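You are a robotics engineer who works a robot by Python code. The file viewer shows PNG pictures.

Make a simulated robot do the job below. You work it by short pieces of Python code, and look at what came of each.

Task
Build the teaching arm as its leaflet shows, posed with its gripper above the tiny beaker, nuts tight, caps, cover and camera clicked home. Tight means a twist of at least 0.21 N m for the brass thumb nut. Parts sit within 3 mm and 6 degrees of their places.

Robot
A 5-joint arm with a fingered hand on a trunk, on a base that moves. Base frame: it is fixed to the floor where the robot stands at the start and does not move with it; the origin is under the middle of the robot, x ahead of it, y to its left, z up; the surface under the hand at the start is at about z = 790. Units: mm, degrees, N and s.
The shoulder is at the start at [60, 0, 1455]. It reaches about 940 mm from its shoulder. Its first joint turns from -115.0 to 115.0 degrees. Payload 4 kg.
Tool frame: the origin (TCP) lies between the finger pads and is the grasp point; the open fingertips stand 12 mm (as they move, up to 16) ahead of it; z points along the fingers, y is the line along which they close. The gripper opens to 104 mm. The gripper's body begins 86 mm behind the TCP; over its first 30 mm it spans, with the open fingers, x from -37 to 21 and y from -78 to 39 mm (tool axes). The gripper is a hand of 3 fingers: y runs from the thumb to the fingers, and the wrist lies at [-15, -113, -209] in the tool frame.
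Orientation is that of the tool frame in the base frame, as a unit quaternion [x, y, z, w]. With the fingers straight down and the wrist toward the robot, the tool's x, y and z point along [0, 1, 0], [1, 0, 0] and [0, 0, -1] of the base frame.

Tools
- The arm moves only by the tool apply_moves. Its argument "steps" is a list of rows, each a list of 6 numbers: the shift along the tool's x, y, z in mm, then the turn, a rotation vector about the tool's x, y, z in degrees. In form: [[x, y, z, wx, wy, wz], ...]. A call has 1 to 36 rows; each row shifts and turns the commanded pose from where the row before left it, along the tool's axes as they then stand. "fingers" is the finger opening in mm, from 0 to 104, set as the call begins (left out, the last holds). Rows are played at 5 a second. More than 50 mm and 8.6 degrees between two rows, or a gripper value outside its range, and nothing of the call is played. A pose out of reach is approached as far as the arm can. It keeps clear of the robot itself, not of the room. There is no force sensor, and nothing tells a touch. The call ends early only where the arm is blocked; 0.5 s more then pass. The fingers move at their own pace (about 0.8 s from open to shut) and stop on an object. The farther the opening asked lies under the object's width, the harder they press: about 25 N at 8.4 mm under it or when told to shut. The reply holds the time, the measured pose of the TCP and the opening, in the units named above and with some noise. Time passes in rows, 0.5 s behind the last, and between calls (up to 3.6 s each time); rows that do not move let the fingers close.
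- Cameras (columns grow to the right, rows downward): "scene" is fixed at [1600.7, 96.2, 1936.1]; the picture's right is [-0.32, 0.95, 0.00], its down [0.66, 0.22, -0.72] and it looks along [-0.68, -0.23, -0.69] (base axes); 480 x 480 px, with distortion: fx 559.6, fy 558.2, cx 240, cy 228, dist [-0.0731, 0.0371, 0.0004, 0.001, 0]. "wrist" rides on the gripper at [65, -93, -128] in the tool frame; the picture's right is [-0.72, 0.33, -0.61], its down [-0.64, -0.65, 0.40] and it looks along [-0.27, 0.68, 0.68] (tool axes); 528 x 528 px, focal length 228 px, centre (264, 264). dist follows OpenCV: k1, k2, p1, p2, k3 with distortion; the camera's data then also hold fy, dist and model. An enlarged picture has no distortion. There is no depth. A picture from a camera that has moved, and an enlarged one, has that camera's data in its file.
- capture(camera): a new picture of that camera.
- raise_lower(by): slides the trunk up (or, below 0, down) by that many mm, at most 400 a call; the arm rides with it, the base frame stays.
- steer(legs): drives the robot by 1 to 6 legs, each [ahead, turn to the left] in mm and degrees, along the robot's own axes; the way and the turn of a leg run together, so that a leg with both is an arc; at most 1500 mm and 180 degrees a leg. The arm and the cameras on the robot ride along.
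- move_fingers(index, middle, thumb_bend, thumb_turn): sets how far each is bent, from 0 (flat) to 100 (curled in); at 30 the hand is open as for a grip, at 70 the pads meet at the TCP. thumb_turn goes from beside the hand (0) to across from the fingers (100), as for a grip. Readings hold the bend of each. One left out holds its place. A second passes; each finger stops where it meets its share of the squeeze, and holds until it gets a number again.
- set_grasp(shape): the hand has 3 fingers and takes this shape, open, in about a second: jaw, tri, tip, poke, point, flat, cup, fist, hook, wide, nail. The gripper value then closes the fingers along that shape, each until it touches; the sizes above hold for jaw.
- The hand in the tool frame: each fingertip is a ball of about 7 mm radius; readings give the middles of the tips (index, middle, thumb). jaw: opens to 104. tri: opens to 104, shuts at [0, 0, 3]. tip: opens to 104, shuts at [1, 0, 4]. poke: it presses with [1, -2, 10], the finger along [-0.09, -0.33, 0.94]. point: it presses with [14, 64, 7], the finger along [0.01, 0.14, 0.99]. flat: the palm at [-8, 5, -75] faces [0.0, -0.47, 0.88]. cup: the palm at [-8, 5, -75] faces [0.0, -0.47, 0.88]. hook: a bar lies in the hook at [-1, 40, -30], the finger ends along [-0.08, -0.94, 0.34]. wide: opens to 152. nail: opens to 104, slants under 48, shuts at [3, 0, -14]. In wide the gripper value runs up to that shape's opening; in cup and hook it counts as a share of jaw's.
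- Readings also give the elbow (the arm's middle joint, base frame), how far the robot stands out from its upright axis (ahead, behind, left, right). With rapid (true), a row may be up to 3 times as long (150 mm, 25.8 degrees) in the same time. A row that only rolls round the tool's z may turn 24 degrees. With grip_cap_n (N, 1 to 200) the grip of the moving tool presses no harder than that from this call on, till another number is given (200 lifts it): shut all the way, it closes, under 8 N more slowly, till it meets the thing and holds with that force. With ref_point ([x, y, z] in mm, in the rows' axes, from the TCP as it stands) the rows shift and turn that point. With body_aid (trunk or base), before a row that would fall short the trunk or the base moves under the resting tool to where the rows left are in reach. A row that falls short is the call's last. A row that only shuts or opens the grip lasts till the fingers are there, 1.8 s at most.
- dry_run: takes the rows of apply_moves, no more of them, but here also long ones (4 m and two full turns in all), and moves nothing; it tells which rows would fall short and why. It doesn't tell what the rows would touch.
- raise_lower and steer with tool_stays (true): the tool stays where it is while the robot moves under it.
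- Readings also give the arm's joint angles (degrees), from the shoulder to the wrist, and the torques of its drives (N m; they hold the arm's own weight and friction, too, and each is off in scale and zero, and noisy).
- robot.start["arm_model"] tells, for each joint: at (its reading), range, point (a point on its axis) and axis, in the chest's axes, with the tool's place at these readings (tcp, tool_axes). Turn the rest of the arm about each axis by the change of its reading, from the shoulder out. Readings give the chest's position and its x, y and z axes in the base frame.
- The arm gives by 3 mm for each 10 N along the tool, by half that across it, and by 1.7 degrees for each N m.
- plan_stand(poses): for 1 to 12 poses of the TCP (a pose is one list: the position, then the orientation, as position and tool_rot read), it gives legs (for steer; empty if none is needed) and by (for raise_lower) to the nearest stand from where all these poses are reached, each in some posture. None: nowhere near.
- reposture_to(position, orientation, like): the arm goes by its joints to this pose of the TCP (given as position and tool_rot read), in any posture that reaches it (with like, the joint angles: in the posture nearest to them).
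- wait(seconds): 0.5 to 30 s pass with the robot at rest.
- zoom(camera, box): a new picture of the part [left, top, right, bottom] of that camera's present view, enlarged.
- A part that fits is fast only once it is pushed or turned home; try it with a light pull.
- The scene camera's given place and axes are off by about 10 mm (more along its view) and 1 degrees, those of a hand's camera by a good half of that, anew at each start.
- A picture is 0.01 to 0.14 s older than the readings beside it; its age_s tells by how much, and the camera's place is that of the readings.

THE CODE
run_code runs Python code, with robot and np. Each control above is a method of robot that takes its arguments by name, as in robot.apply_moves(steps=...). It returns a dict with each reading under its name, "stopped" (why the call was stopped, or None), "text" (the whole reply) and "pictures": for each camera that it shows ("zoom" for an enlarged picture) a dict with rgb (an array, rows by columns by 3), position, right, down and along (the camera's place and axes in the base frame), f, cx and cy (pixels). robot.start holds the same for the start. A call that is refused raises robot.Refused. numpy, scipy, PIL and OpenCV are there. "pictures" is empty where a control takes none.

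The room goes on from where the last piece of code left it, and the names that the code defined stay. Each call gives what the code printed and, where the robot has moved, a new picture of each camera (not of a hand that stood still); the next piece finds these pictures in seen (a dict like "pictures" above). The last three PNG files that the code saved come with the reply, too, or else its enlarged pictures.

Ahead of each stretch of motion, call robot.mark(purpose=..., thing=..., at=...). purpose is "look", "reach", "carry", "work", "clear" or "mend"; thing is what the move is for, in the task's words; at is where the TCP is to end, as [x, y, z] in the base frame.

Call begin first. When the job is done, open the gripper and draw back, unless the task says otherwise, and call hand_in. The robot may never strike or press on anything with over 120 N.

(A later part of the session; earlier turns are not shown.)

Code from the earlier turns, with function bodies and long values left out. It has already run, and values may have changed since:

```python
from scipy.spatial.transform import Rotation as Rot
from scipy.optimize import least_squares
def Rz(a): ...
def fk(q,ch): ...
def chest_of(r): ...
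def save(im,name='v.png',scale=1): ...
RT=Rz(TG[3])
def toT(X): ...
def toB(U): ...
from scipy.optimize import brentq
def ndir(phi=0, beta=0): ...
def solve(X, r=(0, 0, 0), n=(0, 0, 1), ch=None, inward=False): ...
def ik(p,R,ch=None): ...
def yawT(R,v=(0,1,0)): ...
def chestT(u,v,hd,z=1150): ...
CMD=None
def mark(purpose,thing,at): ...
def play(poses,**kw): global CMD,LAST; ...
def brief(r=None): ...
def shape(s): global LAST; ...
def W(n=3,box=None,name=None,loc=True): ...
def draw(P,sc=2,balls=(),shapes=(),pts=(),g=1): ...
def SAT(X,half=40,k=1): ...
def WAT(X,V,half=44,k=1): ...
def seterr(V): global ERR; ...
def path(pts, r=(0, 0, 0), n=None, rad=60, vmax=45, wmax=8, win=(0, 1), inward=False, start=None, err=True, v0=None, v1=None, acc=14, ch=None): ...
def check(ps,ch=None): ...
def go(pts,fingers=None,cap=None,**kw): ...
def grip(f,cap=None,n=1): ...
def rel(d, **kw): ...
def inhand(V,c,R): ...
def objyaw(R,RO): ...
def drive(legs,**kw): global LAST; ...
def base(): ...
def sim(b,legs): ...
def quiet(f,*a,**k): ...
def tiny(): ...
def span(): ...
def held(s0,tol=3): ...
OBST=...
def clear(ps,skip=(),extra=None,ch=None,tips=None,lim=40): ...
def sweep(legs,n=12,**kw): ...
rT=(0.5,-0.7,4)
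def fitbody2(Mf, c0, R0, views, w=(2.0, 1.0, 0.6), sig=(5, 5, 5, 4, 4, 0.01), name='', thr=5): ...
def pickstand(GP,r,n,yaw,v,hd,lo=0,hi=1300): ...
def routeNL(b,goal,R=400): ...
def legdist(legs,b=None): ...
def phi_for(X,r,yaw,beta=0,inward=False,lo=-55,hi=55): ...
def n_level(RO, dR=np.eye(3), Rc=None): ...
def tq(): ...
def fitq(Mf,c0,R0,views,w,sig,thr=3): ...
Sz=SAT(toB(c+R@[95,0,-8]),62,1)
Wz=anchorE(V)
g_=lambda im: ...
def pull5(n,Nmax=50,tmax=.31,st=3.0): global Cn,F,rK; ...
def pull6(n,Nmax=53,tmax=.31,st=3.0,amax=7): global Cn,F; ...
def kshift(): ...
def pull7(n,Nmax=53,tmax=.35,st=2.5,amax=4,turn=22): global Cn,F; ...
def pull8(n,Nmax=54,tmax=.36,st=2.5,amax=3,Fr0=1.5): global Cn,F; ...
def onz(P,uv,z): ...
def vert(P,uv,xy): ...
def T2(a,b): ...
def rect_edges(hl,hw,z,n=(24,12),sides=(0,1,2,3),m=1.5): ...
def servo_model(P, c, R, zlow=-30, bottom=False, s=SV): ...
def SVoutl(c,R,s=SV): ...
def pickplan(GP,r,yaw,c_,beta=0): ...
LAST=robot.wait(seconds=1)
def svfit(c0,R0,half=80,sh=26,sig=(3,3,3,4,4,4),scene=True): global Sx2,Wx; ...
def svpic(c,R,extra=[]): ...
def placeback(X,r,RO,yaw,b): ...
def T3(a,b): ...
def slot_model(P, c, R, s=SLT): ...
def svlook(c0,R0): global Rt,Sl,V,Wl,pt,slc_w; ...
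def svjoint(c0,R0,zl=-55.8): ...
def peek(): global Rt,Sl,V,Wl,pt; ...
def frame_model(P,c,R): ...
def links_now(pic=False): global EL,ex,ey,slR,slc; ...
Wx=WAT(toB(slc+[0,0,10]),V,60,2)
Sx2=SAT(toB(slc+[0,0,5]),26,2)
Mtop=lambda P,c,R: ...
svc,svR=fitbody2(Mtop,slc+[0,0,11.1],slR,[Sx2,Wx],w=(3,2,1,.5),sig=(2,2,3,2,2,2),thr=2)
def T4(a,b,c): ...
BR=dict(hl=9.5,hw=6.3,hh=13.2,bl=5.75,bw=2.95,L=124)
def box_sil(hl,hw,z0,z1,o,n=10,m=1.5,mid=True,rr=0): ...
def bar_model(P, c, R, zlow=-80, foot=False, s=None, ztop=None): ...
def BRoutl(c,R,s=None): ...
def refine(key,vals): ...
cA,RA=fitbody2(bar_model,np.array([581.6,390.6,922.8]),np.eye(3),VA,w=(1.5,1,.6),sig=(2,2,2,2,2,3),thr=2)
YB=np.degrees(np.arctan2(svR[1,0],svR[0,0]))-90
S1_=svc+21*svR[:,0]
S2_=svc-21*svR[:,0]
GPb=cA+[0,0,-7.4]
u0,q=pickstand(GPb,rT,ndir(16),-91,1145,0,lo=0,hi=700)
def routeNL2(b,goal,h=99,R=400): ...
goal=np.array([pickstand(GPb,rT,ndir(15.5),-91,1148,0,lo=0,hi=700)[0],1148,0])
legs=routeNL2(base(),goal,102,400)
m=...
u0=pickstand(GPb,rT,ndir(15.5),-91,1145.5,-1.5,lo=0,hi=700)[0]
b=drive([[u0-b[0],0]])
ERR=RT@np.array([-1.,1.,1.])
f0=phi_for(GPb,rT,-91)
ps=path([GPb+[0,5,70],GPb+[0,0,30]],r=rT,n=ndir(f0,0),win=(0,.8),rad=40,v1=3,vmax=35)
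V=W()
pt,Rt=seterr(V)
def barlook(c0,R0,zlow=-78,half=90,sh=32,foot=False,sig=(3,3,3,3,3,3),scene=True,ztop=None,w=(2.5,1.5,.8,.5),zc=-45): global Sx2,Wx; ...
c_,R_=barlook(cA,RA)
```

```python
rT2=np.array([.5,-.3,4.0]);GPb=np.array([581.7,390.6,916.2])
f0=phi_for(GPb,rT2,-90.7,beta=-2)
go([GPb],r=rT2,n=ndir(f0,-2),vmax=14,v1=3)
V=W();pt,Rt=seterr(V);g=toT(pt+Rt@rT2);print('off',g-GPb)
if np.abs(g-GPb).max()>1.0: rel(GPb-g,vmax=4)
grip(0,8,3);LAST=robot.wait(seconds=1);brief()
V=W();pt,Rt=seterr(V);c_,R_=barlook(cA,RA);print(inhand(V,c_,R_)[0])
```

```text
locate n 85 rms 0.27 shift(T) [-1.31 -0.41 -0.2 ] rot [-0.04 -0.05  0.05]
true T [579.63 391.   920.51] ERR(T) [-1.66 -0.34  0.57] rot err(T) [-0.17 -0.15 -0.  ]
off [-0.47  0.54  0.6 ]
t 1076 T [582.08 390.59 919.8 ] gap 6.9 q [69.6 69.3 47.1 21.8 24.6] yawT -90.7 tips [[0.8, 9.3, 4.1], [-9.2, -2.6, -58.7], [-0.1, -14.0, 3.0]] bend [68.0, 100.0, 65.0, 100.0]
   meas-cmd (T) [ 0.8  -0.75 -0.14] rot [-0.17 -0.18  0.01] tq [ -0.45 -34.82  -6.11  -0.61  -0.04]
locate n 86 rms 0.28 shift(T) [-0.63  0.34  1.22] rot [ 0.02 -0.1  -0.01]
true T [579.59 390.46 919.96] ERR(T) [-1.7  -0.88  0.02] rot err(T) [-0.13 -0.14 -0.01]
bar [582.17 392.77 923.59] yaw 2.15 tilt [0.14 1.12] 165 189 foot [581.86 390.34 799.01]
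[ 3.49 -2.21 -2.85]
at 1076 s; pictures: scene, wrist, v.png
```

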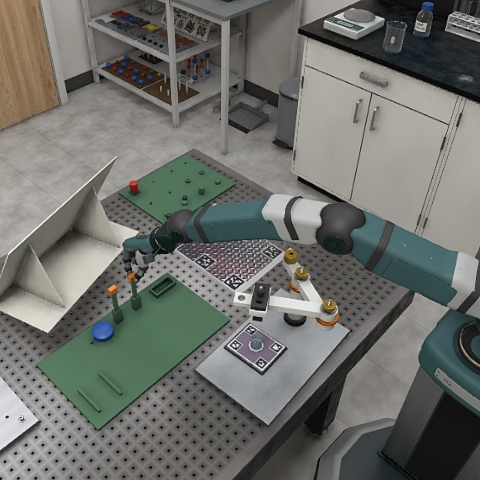

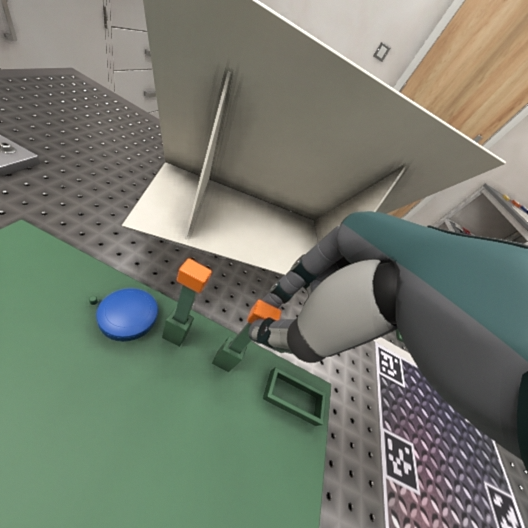

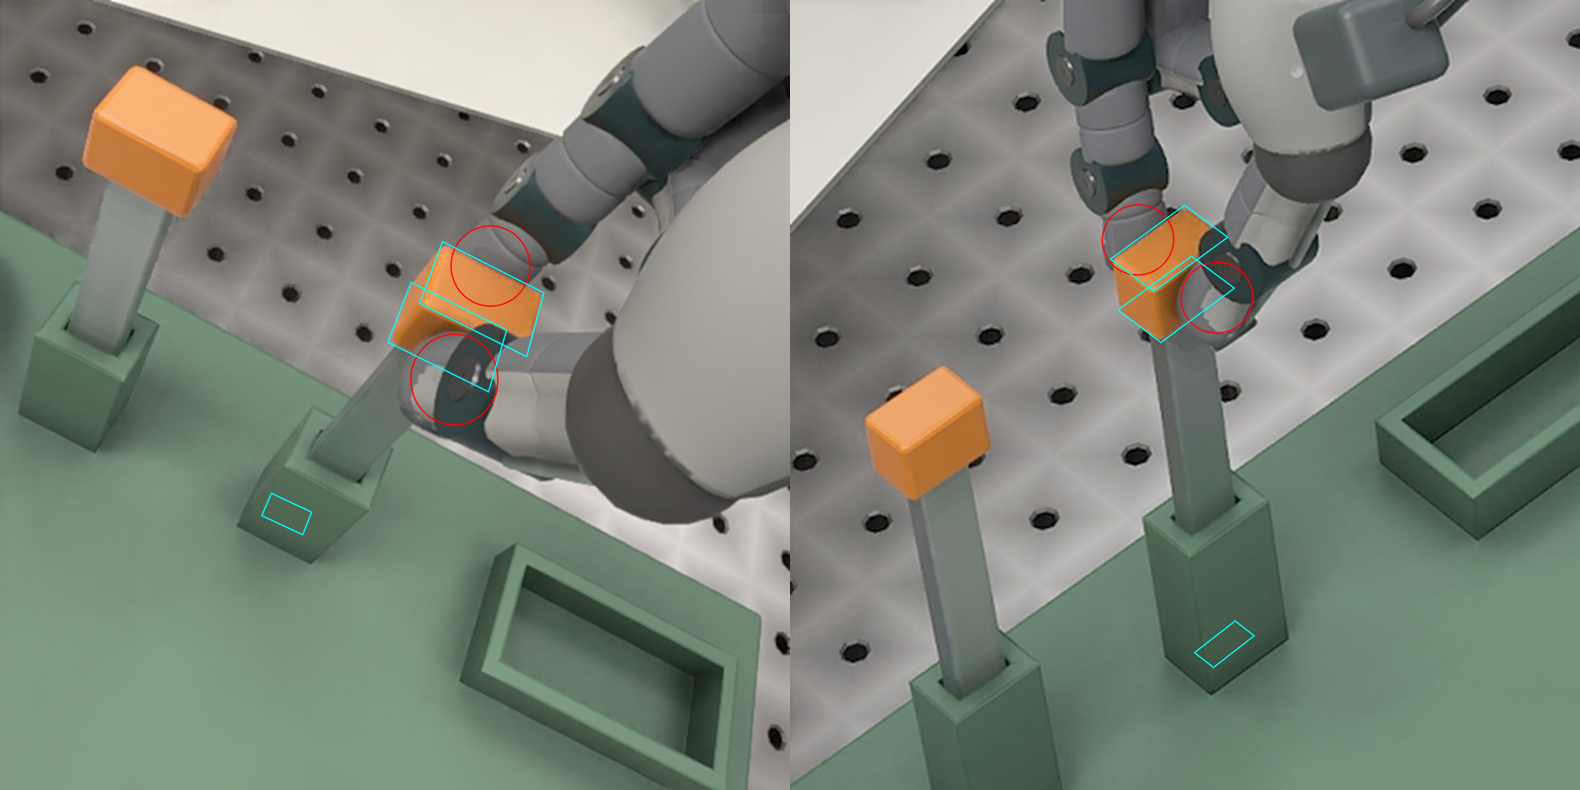

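```python
mark('carry','finger bar',toB(S1_+[0,0,36]))
s0=span();rB,RB_=inhand(V,c_,R_)
rel([[-.3,-1.6,4],[-.3,-1.8,50],[-.3,0,75]],vmax=14,v0=3,rad=4);brief()
V=W();pt,Rt=seterr(V);c_,R_=barlook(toT(pt+Rt@rB),Rz(0),zlow=-122,foot=True,half=100,sh=36,zc=-60,w=(5,3,1.5,.8,.5));rB,RB_=inhand(V,c_,R_);print(rB)
```

```text
t 1078 T [580.39 392.48 993.6 ] gap 6.9 q [69.6 62.6 47.6 28.  24.6] yawT -90.7 tips [[0.8, 9.3, 4.1], [-9.2, -2.6, -58.7], [-0.1, -14.0, 3.0]] bend [68.0, 100.0, 65.0, 100.0]
   meas-cmd (T) [-0.59  1.13 -1.34] rot [-0.2  -0.07  0.02] tq [ -0.19 -34.35  -5.84  -0.68  -0.03]
locate n 123 rms 0.23 shift(T) [-1.38  1.37 -0.01] rot [-0.07  0.02 -0.06]
true T [578.87 391.14 994.57] ERR(T) [-2.12 -0.2  -0.37] rot err(T) [-0.14 -0.14  0.01]
bar [581.49 393.11 997.81] yaw 2.07 tilt [0.4  0.62] 201 229 foot [580.62 391.75 873.22]
[ 3.42 -1.88 -2.45]
at 1078 s; pictures: scene, wrist, v.png
```

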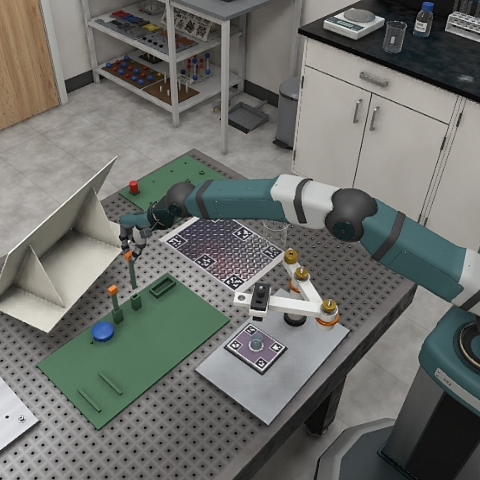

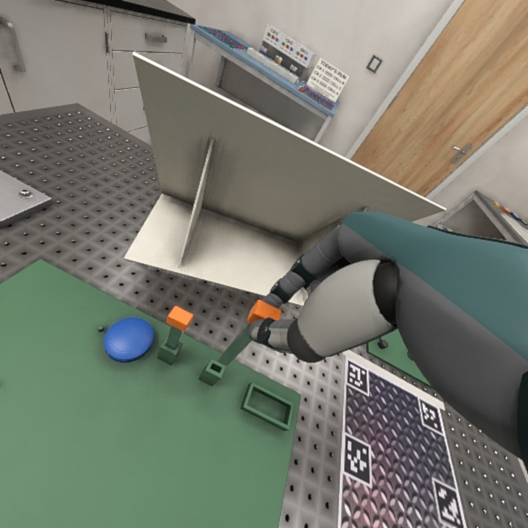

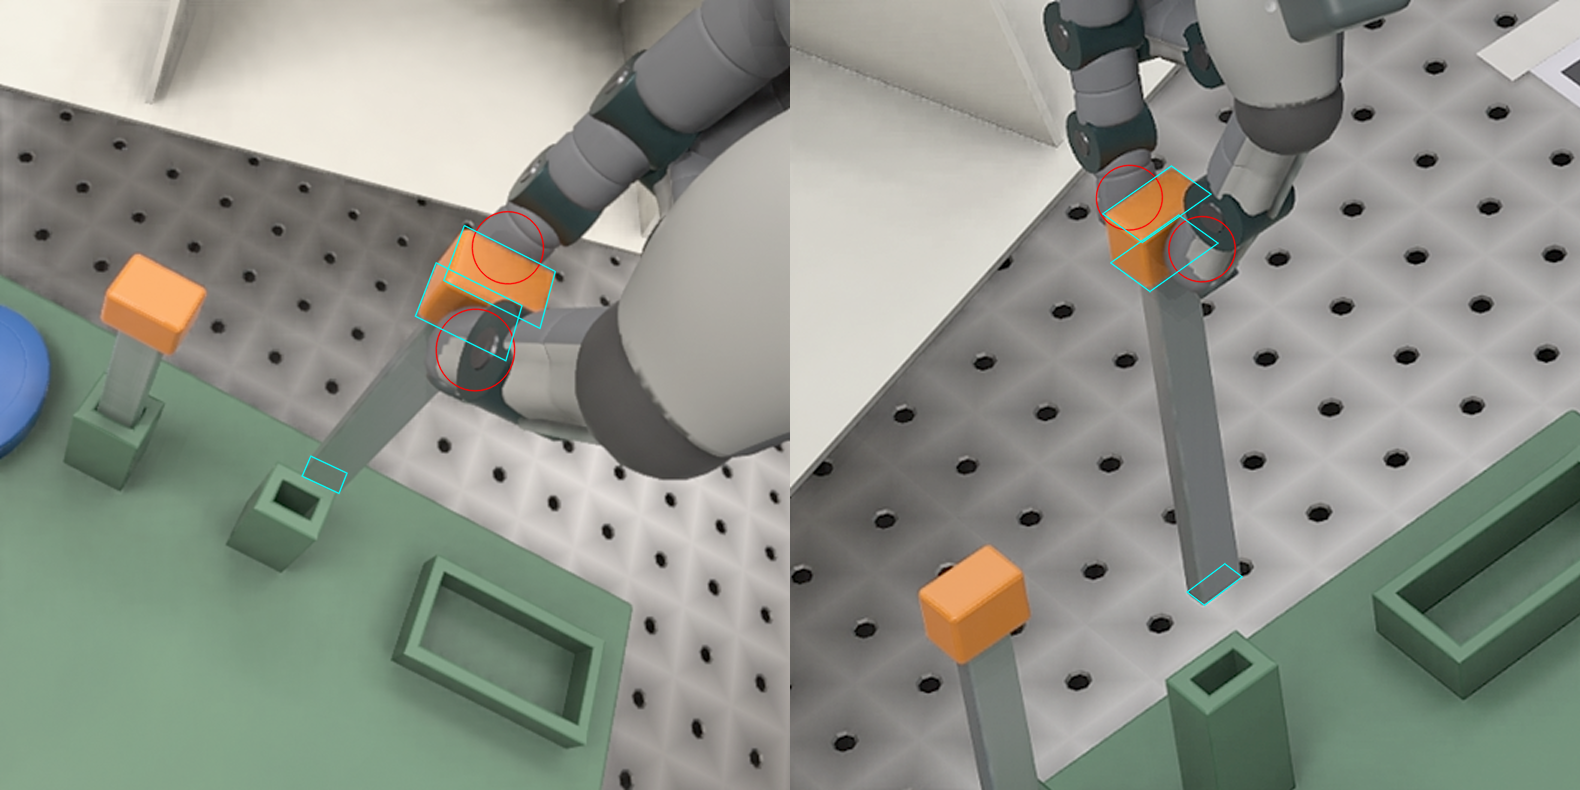

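```python
OBST['fingA']=(581.5,391,797,843,13)
def barX(rB,RB): return [[*(rB+RB@[0,0,z]),7] for z in(-30,-55,-80,-100,-118)]
def plan_place(X,rB,RB,yaw,b,hd=-26,La=110):
    def legs_(a): return [[a,0],[La,hd-b[2]]]
    def f(a):
        c_=chestT(*sim(b,legs_(a)));return (objyaw(solve(toB(X),rB,-RB[:,2],c_)[1],RB)-yaw+180)%360-180
    a=brentq(f,0,800);g=sim(b,legs_(a));c_=chestT(*g);print('legs',np.round(legs_(a),1).tolist(),'goal',g.round(1),'q',[ik(*solve(toB(X+[0,0,dz]),rB,-RB[:,2],c_),c_).round(0) for dz in(-95,0,45)])
    return legs_(a),g
b=base();XH=S2_+[0,0,BR['L']+6]
legs,g=plan_place(XH,rB,RB_,YB,b)
c2=chestT(*g);qc=ik(*solve(toB(XH+[0,0,42]),rB,-RB_[:,2],c2),c2);pc,Rc=fk(qc,chest_of(LAST));print('before drive',toT(pc))
X0=toT(CMD[0]+CMD[1]@rB);XE_=toT(pc+Rc@rB)
ps=path([X0+[-25,10,110],[(X0[0]+XE_[0])/2,X0[1]+90,XE_[2]],XE_],r=rB,n=-RB_[:,2],rad=120,vmax=40,err=False,acc=9);check(ps);clear(ps,extra=barX(rB,RB_))
legdist(legs)
tiny()
```

```text
legs [[342.8, 0.0], [110.0, -24.2]] goal [ 684.1 1106.9  -26. ] q [array([104.,  10., 131.,  -3.,  26.]), array([104.,  -0., 125.,  14.,  26.]), array([104.,  -4., 120.,  22.,  26.])]
before drive [ 189.86  665.27 1170.48]
rows 19 q range [69.54 -3.34 47.63 21.27 24.64] [104.28  62.54 120.56  32.47  25.64] ok
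clear {'fingA': (30, 0, 39)}
min dist to leg 370, to table edge 236
at 1078 s; pictures: none.png
```

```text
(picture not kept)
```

```python
mark('carry','finger bar',toB(S2_+[0,0,36]))
play(ps);held(s0,4)
if sweep(legs,extra=barX(rB,RB_))>12: b=drive(legs)
brief()
V=W();pt,Rt=seterr(V);c_,R_=barlook(toT(pt+Rt@rB),RT.T@Rt@RB_,zlow=-122,foot=True,half=100,sh=40,zc=-70,w=(5,3,1.5,.8,.5));rB,RB_=inhand(V,c_,R_);print(rB)
```

```text
sweep clearance 27 at [ 665.79 1114.93  -21.6 ] end [ 684.09 1106.86  -26.  ]
base [ 697.16 1106.86  -25.71] stopped None
t 1086 T [ 456.78  689.07 1170.  ] gap 6.4 q [104.3  -3.2 120.3  21.4  25.8] yawT -150.1 tips [[1.3, 10.0, 4.9], [-9.2, -2.6, -58.7], [-0.4, -12.9, 2.2]] bend [66.0, 100.0, 66.0, 100.0]
   meas-cmd (T) [0. 0. 0.] rot [0. 0. 0.] tq [  0.08 -13.12  -6.1   -0.69  -0.06]
locate n 160 rms 0.16 shift(T) [-1.76 -1.21 -1.06] rot [ 0.06 -0.05 -0.01]
true T [ 455.59  687.55 1169.66] ERR(T) [-1.19 -1.53 -0.34] rot err(T) [-0.11 -0.09 -0.03]
bar [ 458.12  685.43 1174.25] yaw -58.24 tilt [-2.67 -1.21] 171 222 foot [ 463.92  688.05 1049.81]
[ 4.31 -1.02 -3.52]
at 1086 s; pictures: scene, wrist, v.png
```

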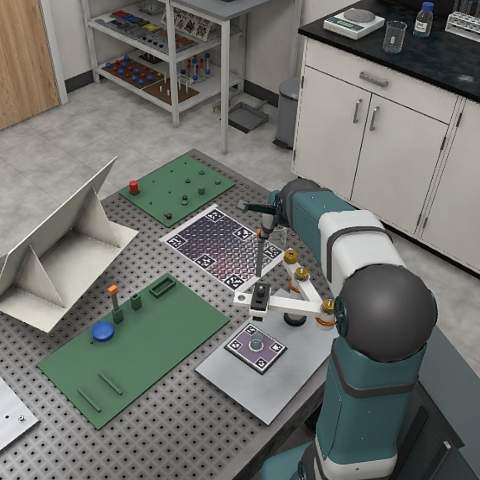

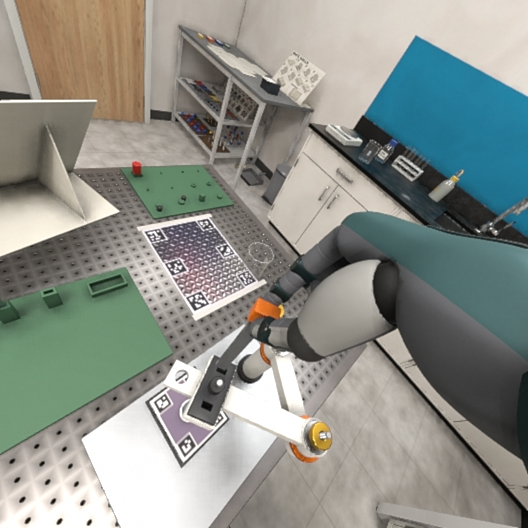

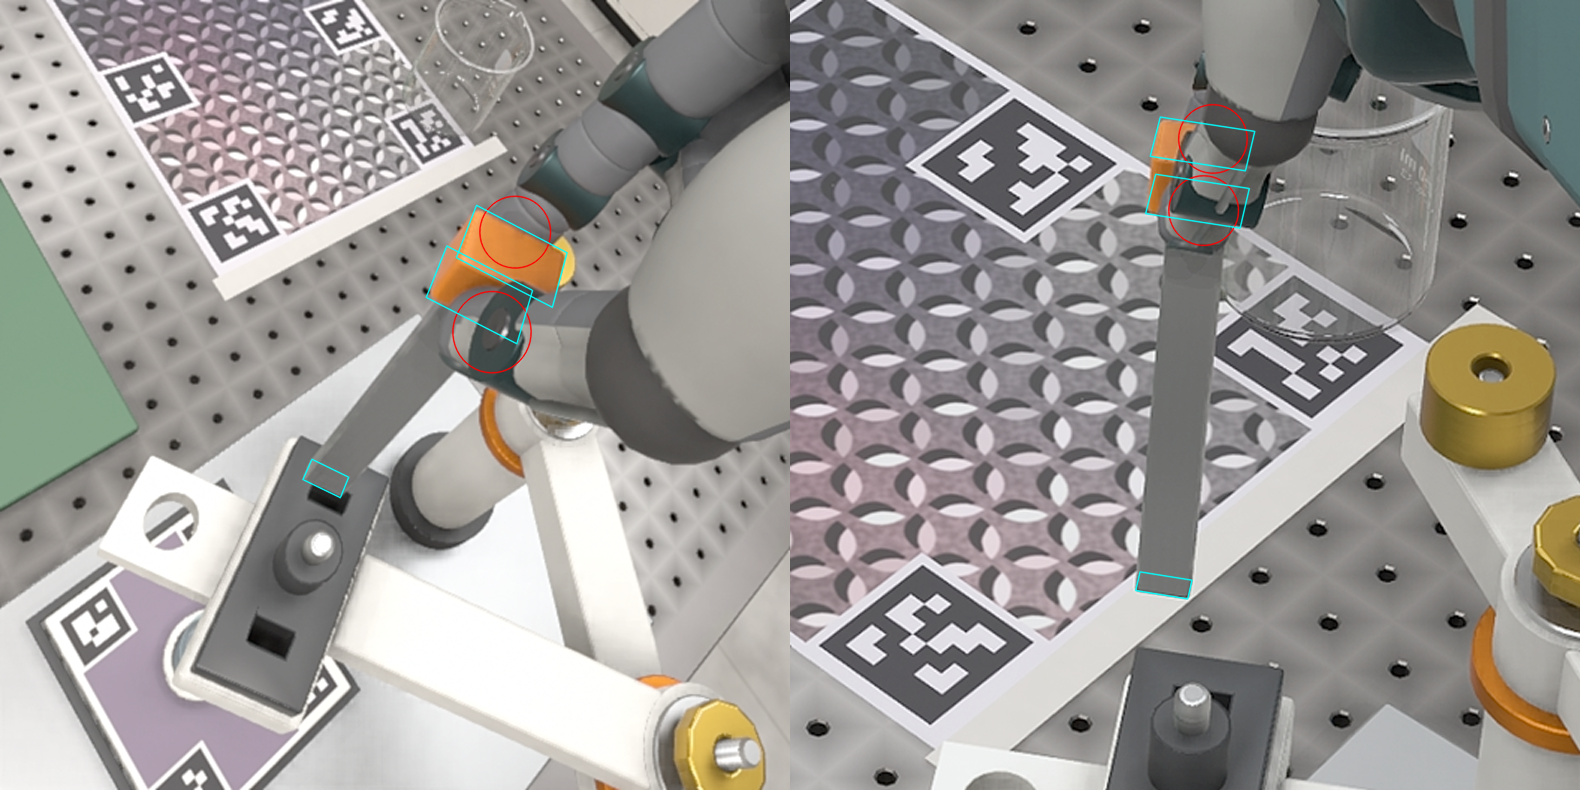

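```python
Wsv=WAT(toB(svc),V,50,3);Ssv=SAT(toB(svc+[0,0,5]),24,2)
svc,svR=fitbody2(Mtop,svc,svR,[Ssv,Wsv],w=(2,1,.5),sig=(2,2,2,2,2,2),thr=2)
print('wrist only');cw,Rw=fitbody2(Mtop,svc,svR,[Wsv],w=(1,.5),sig=(2,2,.01,.01,.01,2),thr=2)
S1_=svc+21*svR[:,0];S2_=svc-21*svR[:,0];YB=np.degrees(np.arctan2(svR[1,0],svR[0,0]))-90
rFt=rB+RB_@[0,0,-BR['L']]
nB=n_level(RB_,Rt@CMD[1].T)
ps=path([S2_+[0,0,34],S2_+[0,0,5]],r=rFt,n=nB,win=(0,.6),vmax=12,rad=8,v1=2,acc=6);check(ps);print('yaw',objyaw(ps[-1][1],RB_),YB)
play(ps)
def footlook(S,c0,R0,zlow=-122,foot=True):
    global V,pt,Rt,rB,RB_,rFt,Wz,Sz
    V=quiet(W);pt,Rt=quiet(seterr,V)
    Wx=WAT(toB(c0+R0@[0,0,-65]),V,100,3);Sx2=SAT(toB(c0+R0@[0,0,-65]),40,2);Wz=WAT(toB(S+[0,0,3]),V,22,2);Sz=SAT(toB(S+[0,0,6]),9,2)
    c,R,n,m=fitq(lambda P,c,R:bar_model(P,c,R,zlow,foot),c0,R0,[Sx2,Wx],(4,2,1,.6),(3,3,1,3,3,3),thr=2)
    def Mz(P,c,R):
        X,T=bar_model(P,c,R,zlow,foot,ztop=zlow+18 if P is Wz or P is Sz else None)
        if P is Wz or P is Sz: k=X[:,2]<-60;return X[k],T[k]
        return X,T
    c,R,n,m=fitq(Mz,c,R,[Sx2,Wx,Wz,Sz],(.7,.4),(1,1,1,1,1,1),thr=2)
    Wsv=WAT(toB(svc),V,50,3)
    cw,Rw,n2,m2=fitq(Mtop,svc,svR,[Wsv],(1.5,.8,.5),(2,2,.001,.001,.001,1),thr=2)
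    ft=c+R@[0,0,-BR['L']];d=svR.T@(ft-S);dw=svR.T@(cw-svc)
    print('bar yaw-target %.1f'%(np.degrees(np.arctan2(R[1,0],R[0,0]))-YB),'tilt',np.degrees(svR.T@R[:,2])[:2].round(2),n,m,'| foot-slot (ex,ey,z)',d.round(2),'| servo shift in wrist',dw.round(2),n2,m2,LAST['fingertips'][::2])
    rB,RB_=inhand(V,c,R);rFt=rB+RB_@[0,0,-BR['L']]
    Rr=np.array([[3.45,6.2,0],[-3.45,6.2,0],[-3.45,-6.2,0],[3.45,-6.2,0]]);o=[('x',toB(S+Rr@svR.T))]+BRoutl(c,R)[2:]
    save(np.hstack([draw(Wz,1.5,(),o,g=.55)[:790,:790],draw(Sz,1.65,(),o,g=.55)[:790,:790]]));return c,R,d
def barnow(): return toT(CMD[0]+ERR+CMD[1]@rB),RT.T@CMD[1]@RB_
c_,R_,d=footlook(S2_,*barnow())
```

```text
c [ 466.54  700.65 1000.73] yaw 32.19 tilt(u,v) [ 0.62 -0.47] inl 198 / 255 med 0.13
wrist only
 c [ 466.55  700.62 1000.73] yaw 32.35 tilt(u,v) [ 0.62 -0.47] inl 100 / 120 med 0.12
rows 7 q range [104.3   -3.21 120.41  10.    23.95] [105.29  -0.25 126.04  21.23  25.71] ok
yaw -57.95789903421195 -57.806407038102726
bar yaw-target 0.9 tilt [-1.6   0.81] 233 304 | foot-slot (ex,ey,z) [ 1.88 -0.3   5.61] | servo shift in wrist [-0.01  0.02 -0.  ] 83 119 [[1.3, 10.0, 4.9], [-0.2, -12.9, 2.4]]
at 1088 s; pictures: scene, wrist, v.png
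```

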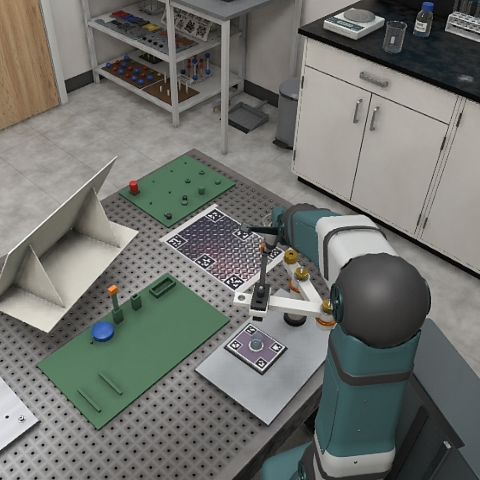

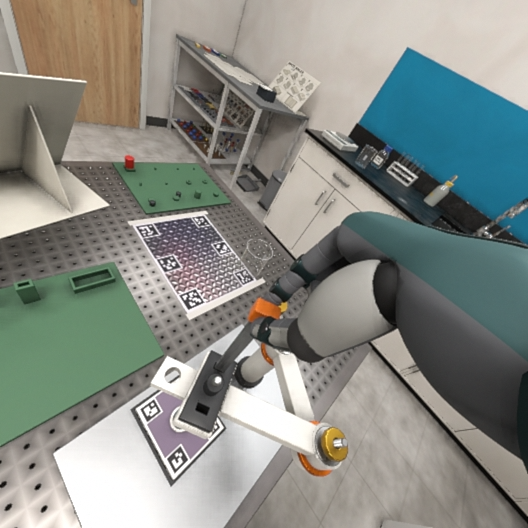

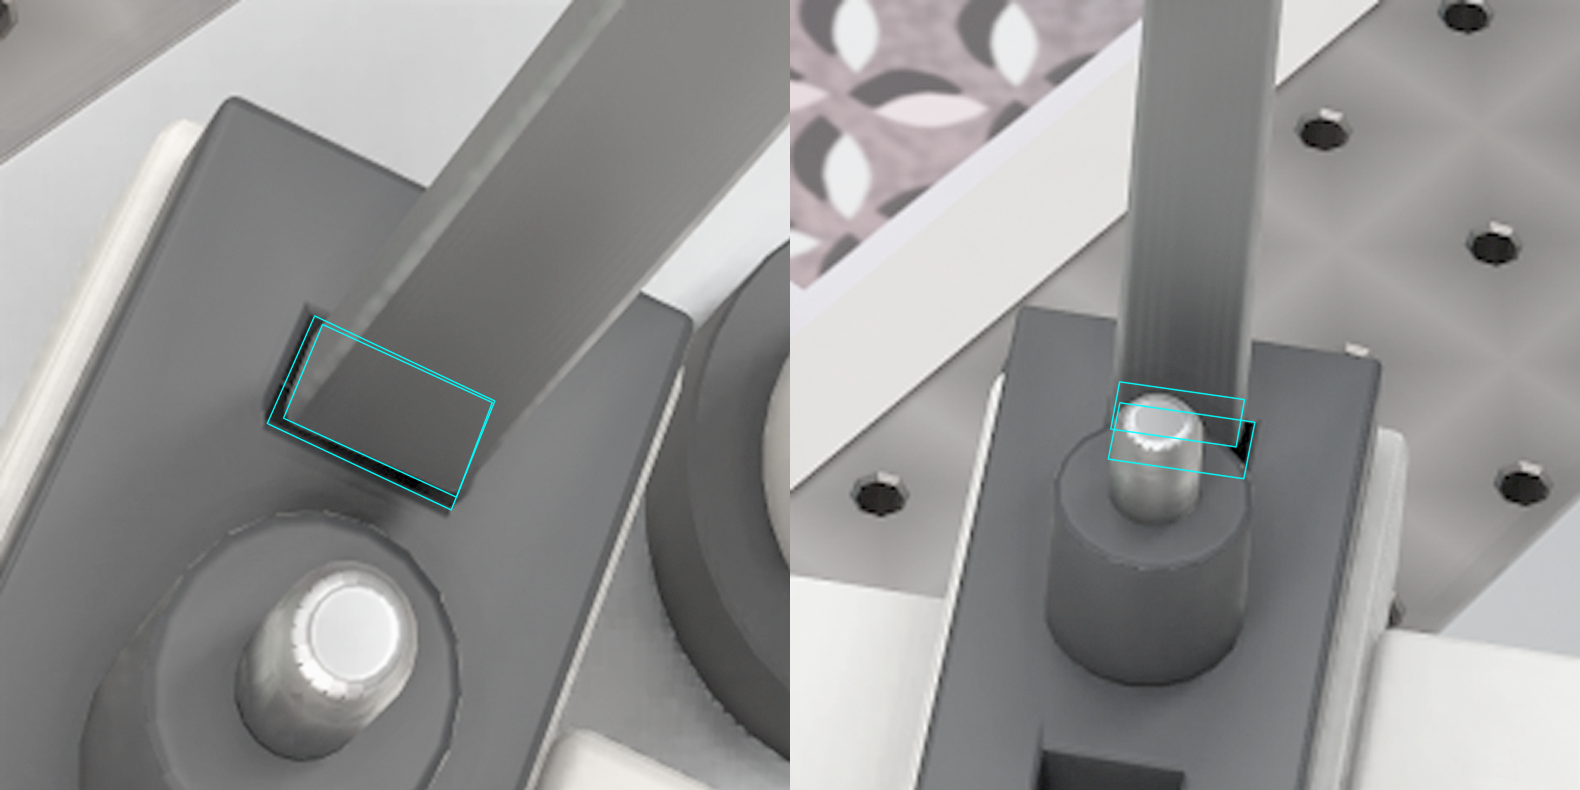

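```python
ex,ey=svR[:,0],svR[:,1]
def barmove(d,level=True,k=1.):
    p0,R0=CMD;n0=R0.T@[0,0,-1.]
    n=n0
    if level:
        up=Rt@RB_[:,2];fix=Rot.from_rotvec(k*Rot.align_vectors([RT@svR[:,2]],[up])[0].as_rotvec()).as_matrix();n=(fix@R0).T@[0,0,-1.]
    X=p0+R0@rFt;d=np.atleast_2d(d)
    return play([CMD]+[solve(X+RT@(svR@e),rFt,n0+(n-n0)*min(1,(i+1)/min(2,len(d)))) for i,e in enumerate(d)])
barmove([[-1.3,0,-1.5],[-2.5,0,-3.2]])
c_,R_,d=footlook(S2_,*barnow())
```

```text
bar yaw-target 2.9 tilt [0.27 0.04] 247 318 | foot-slot (ex,ey,z) [-0.95 -0.41  1.67] | servo shift in wrist [ 0.06 -0.05  0.  ] 90 126 [[1.3, 10.0, 4.9], [-0.2, -12.9, 2.4]]
at 1089 s; pictures: scene, wrist, v.png
```

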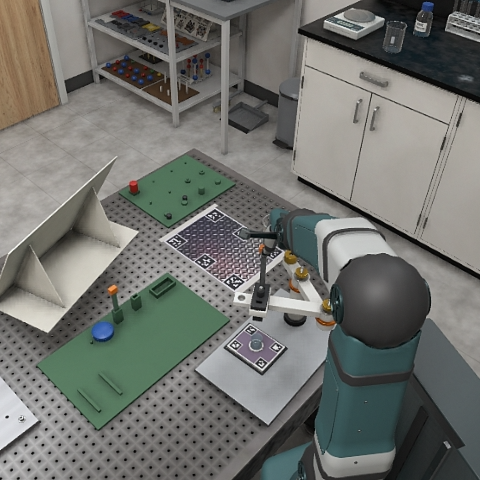

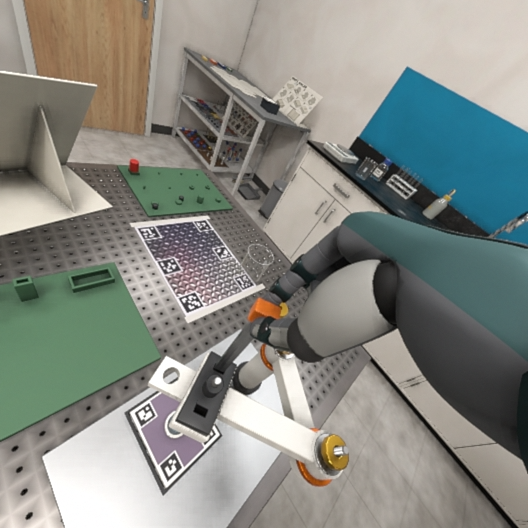

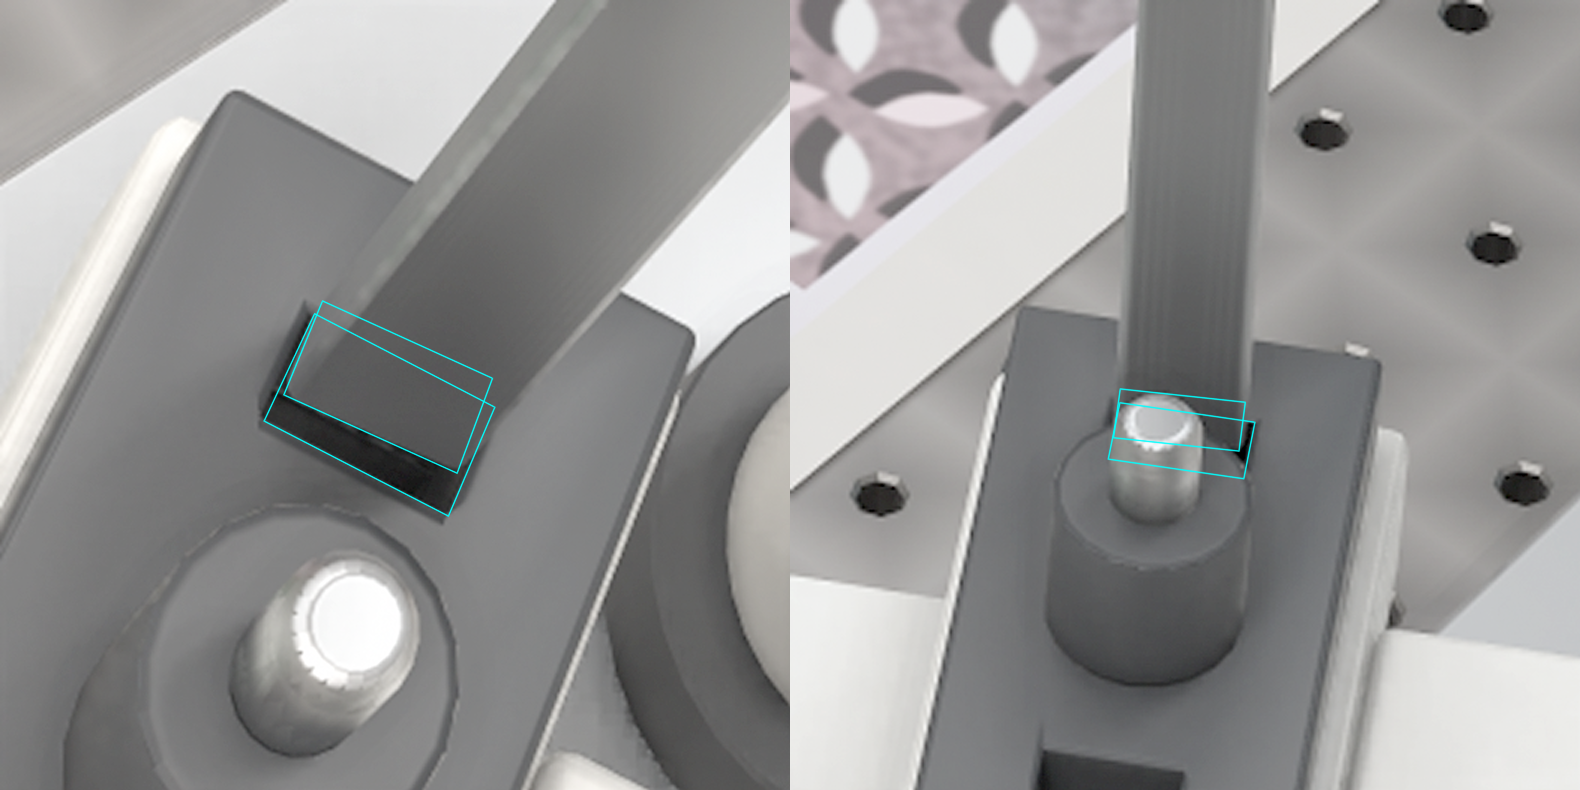

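```python
def barlean(d,dphi=0,dbeta=0):
    p0,R0=CMD;n0=R0.T@[0,0,-1.];f_=np.degrees(np.arctan2(-n0[0],n0[2]));b_=np.degrees(np.arcsin(n0[1]));X=p0+R0@rFt;d=np.atleast_2d(d)
    return play([CMD]+[solve(X+RT@(svR@e),rFt,ndir(f_+dphi*(i+1)/len(d),b_+dbeta*(i+1)/len(d))) for i,e in enumerate(d)])
barlean([.9,.3,-.2],1.5)
c_,R_,d=footlook(S2_,*barnow())
```

```text
bar yaw-target 1.6 tilt [0.39 1.5 ] 237 304 | foot-slot (ex,ey,z) [ 1.14 -0.58  2.98] | servo shift in wrist [-0.13  0.07 -0.  ] 82 121 [[1.3, 10.0, 4.9], [-0.2, -12.9, 2.4]]
at 1089 s; pictures: scene, wrist, v.png
```

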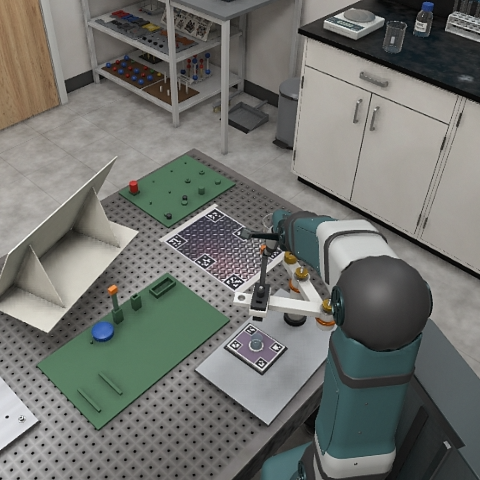

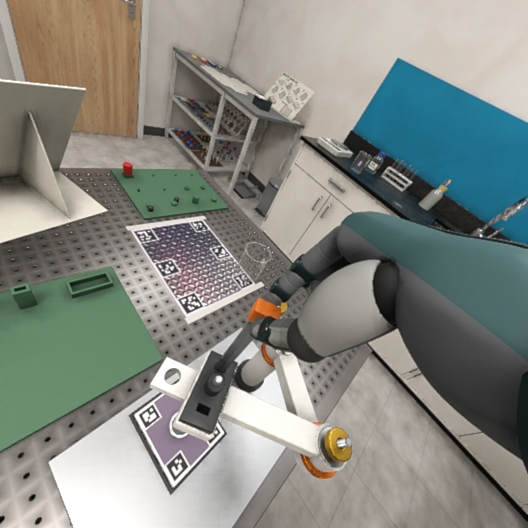

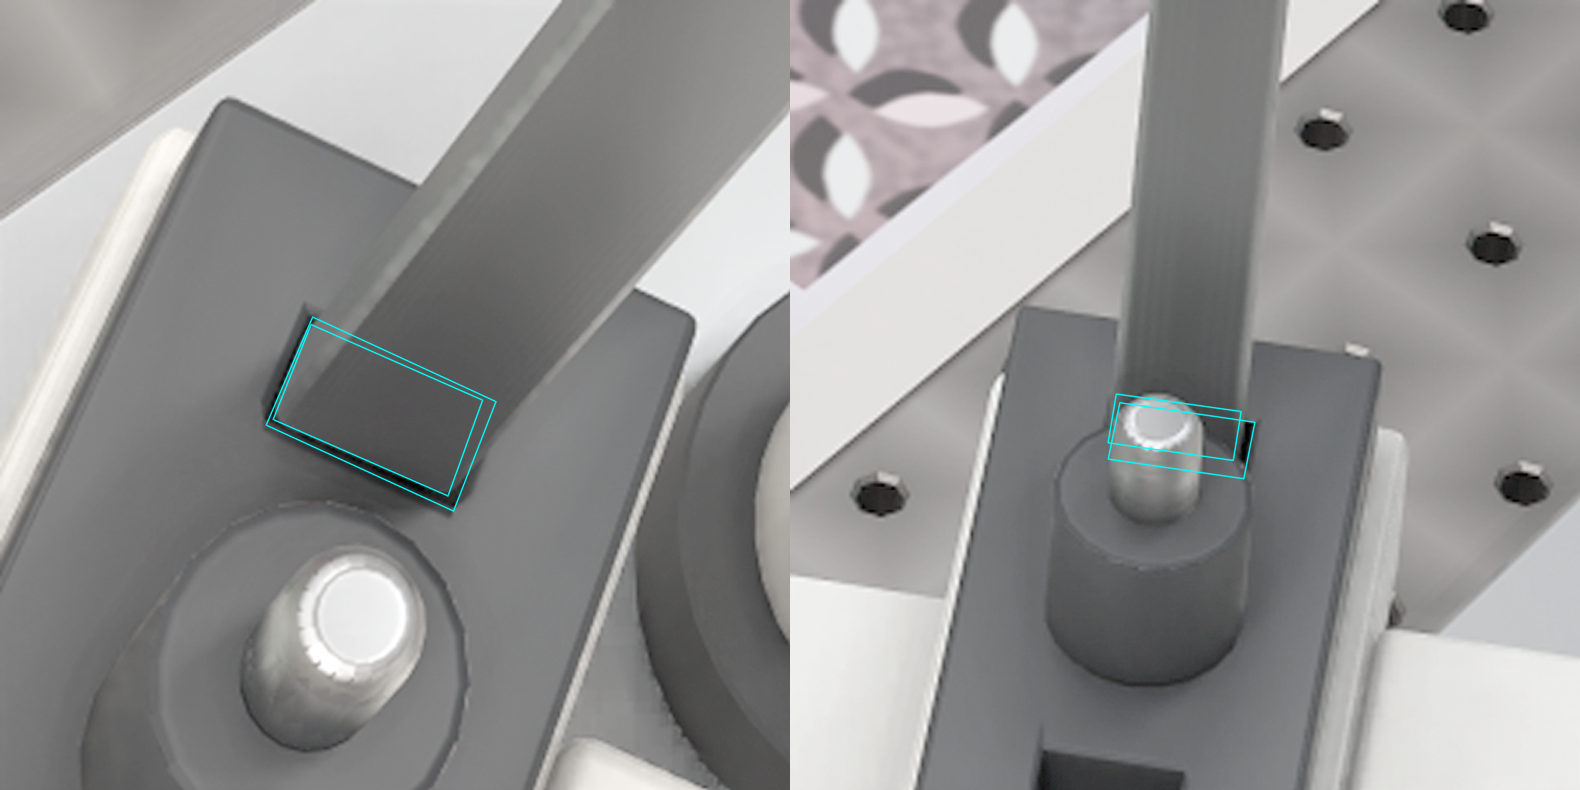

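```python
barlean([-.9,.5,-1.8])
c_,R_,d=footlook(S2_,*barnow())
```

```text
bar yaw-target 1.3 tilt [-0.02  2.05] 254 316 | foot-slot (ex,ey,z) [1.23 0.05 0.29] | servo shift in wrist [ 0.04  0.02 -0.  ] 87 119 [[1.3, 10.0, 4.9], [-0.2, -12.9, 2.4]]
at 1090 s; pictures: scene, wrist, v.png
```

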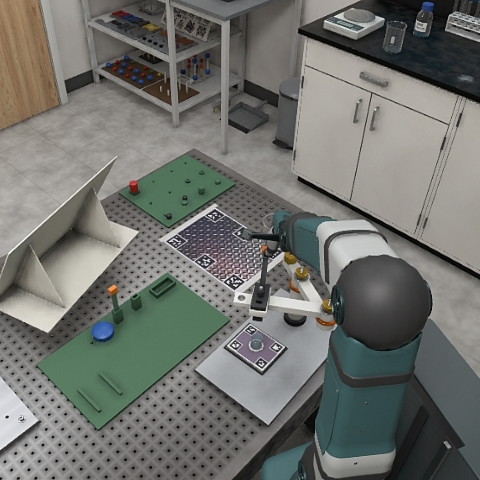

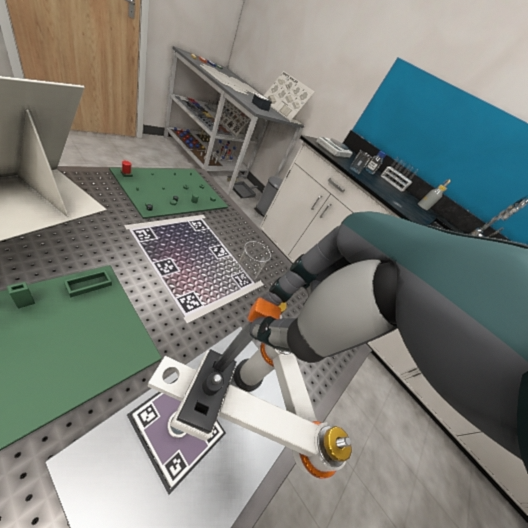

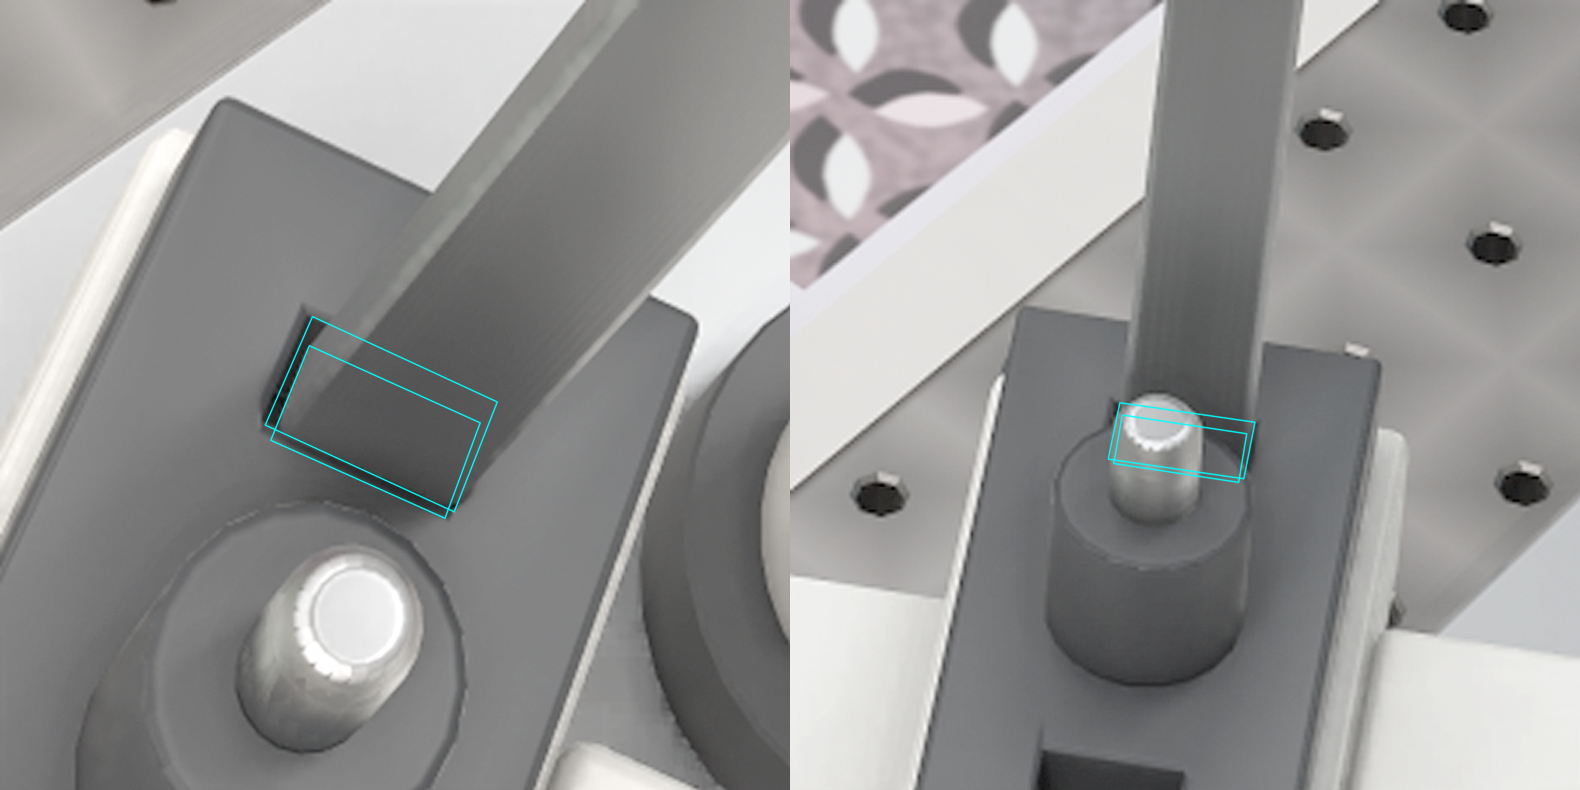

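```python
barlean([-1.1,0,.5])
c_,R_,d=footlook(S2_,*barnow())
```

```text
bar yaw-target -0.9 tilt [0.76 1.62] 239 306 | foot-slot (ex,ey,z) [-1.89  0.2   1.08] | servo shift in wrist [-0.92  0.03 -0.  ] 82 120 [[0.7, 9.5, 4.6], [0.7, -13.0, 2.8]]
at 1090 s; pictures: scene, wrist, v.png
```

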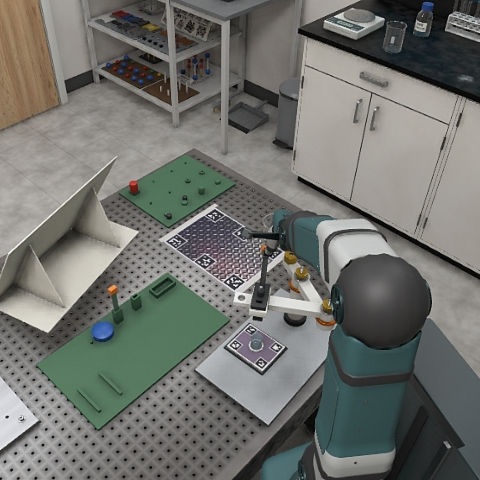

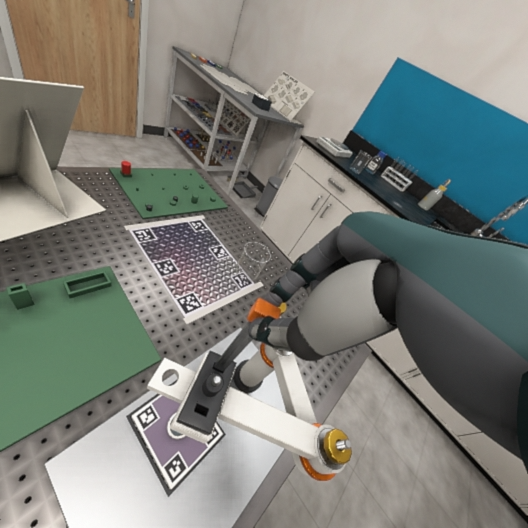

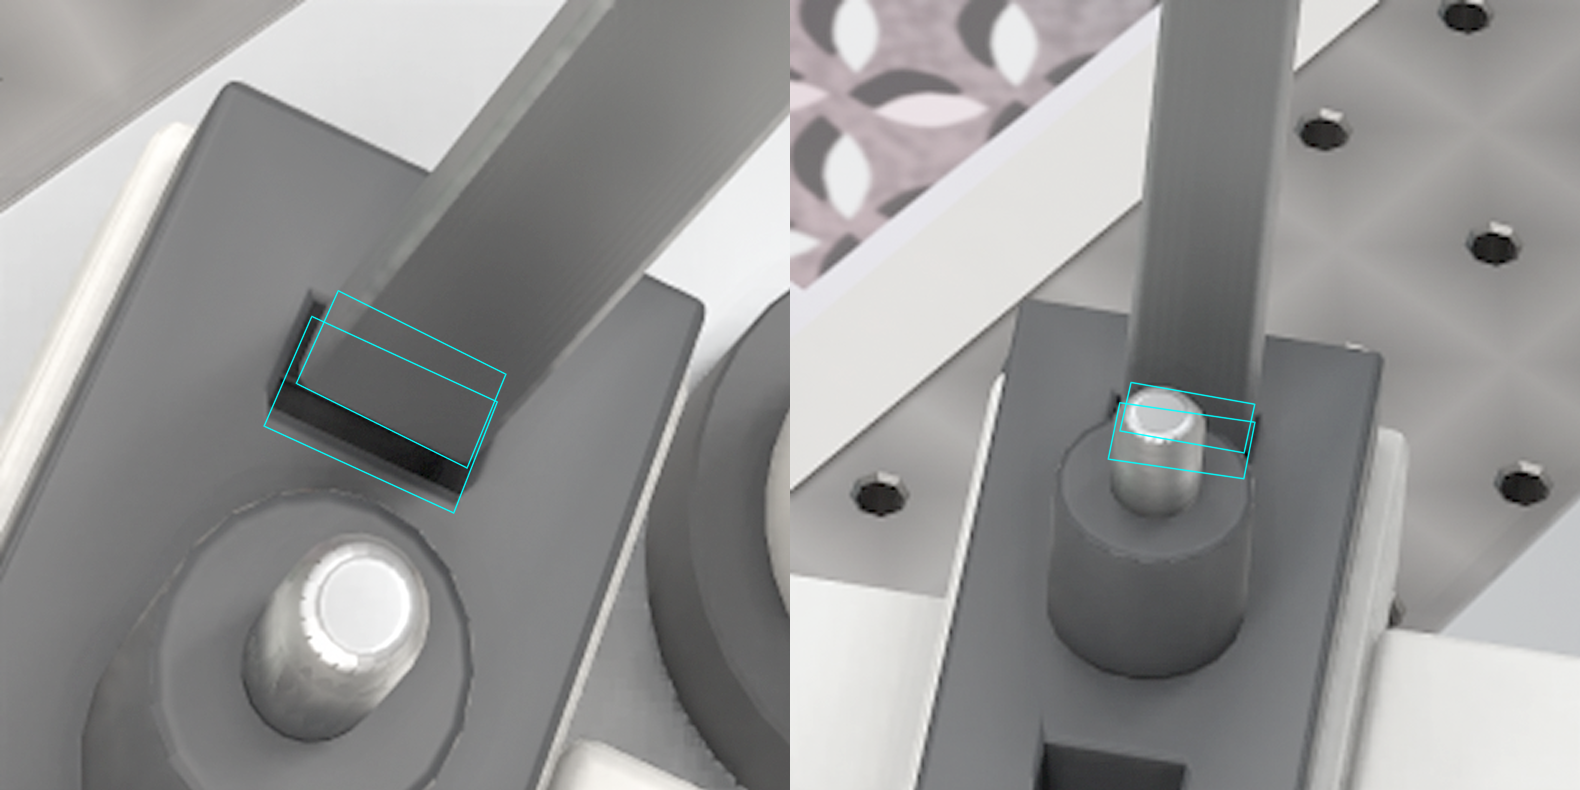

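```python
svc=svc-.92*ex;S1_=svc+21*ex;S2_=svc-21*ex
b0=tq().copy()
barlean([[.7,-.1,-.3],[.8,-.1,-2],[.8,-.1,-4]])
c_,R_,d=footlook(S2_,*barnow(),zlow=-118,foot=False);print(tq()-b0)
```

```text
bar yaw-target -1.4 tilt [1.53 1.41] 223 267 | foot-slot (ex,ey,z) [-1.07 -0.36 -2.69] | servo shift in wrist [-0.02 -0.02  0.  ] 86 115 [[0.7, 9.5, 4.6], [0.7, -13.0, 2.8]]
[-0.54 -0.41  0.21 -0.08  0.09]
at 1091 s; pictures: scene, wrist, v.png
```

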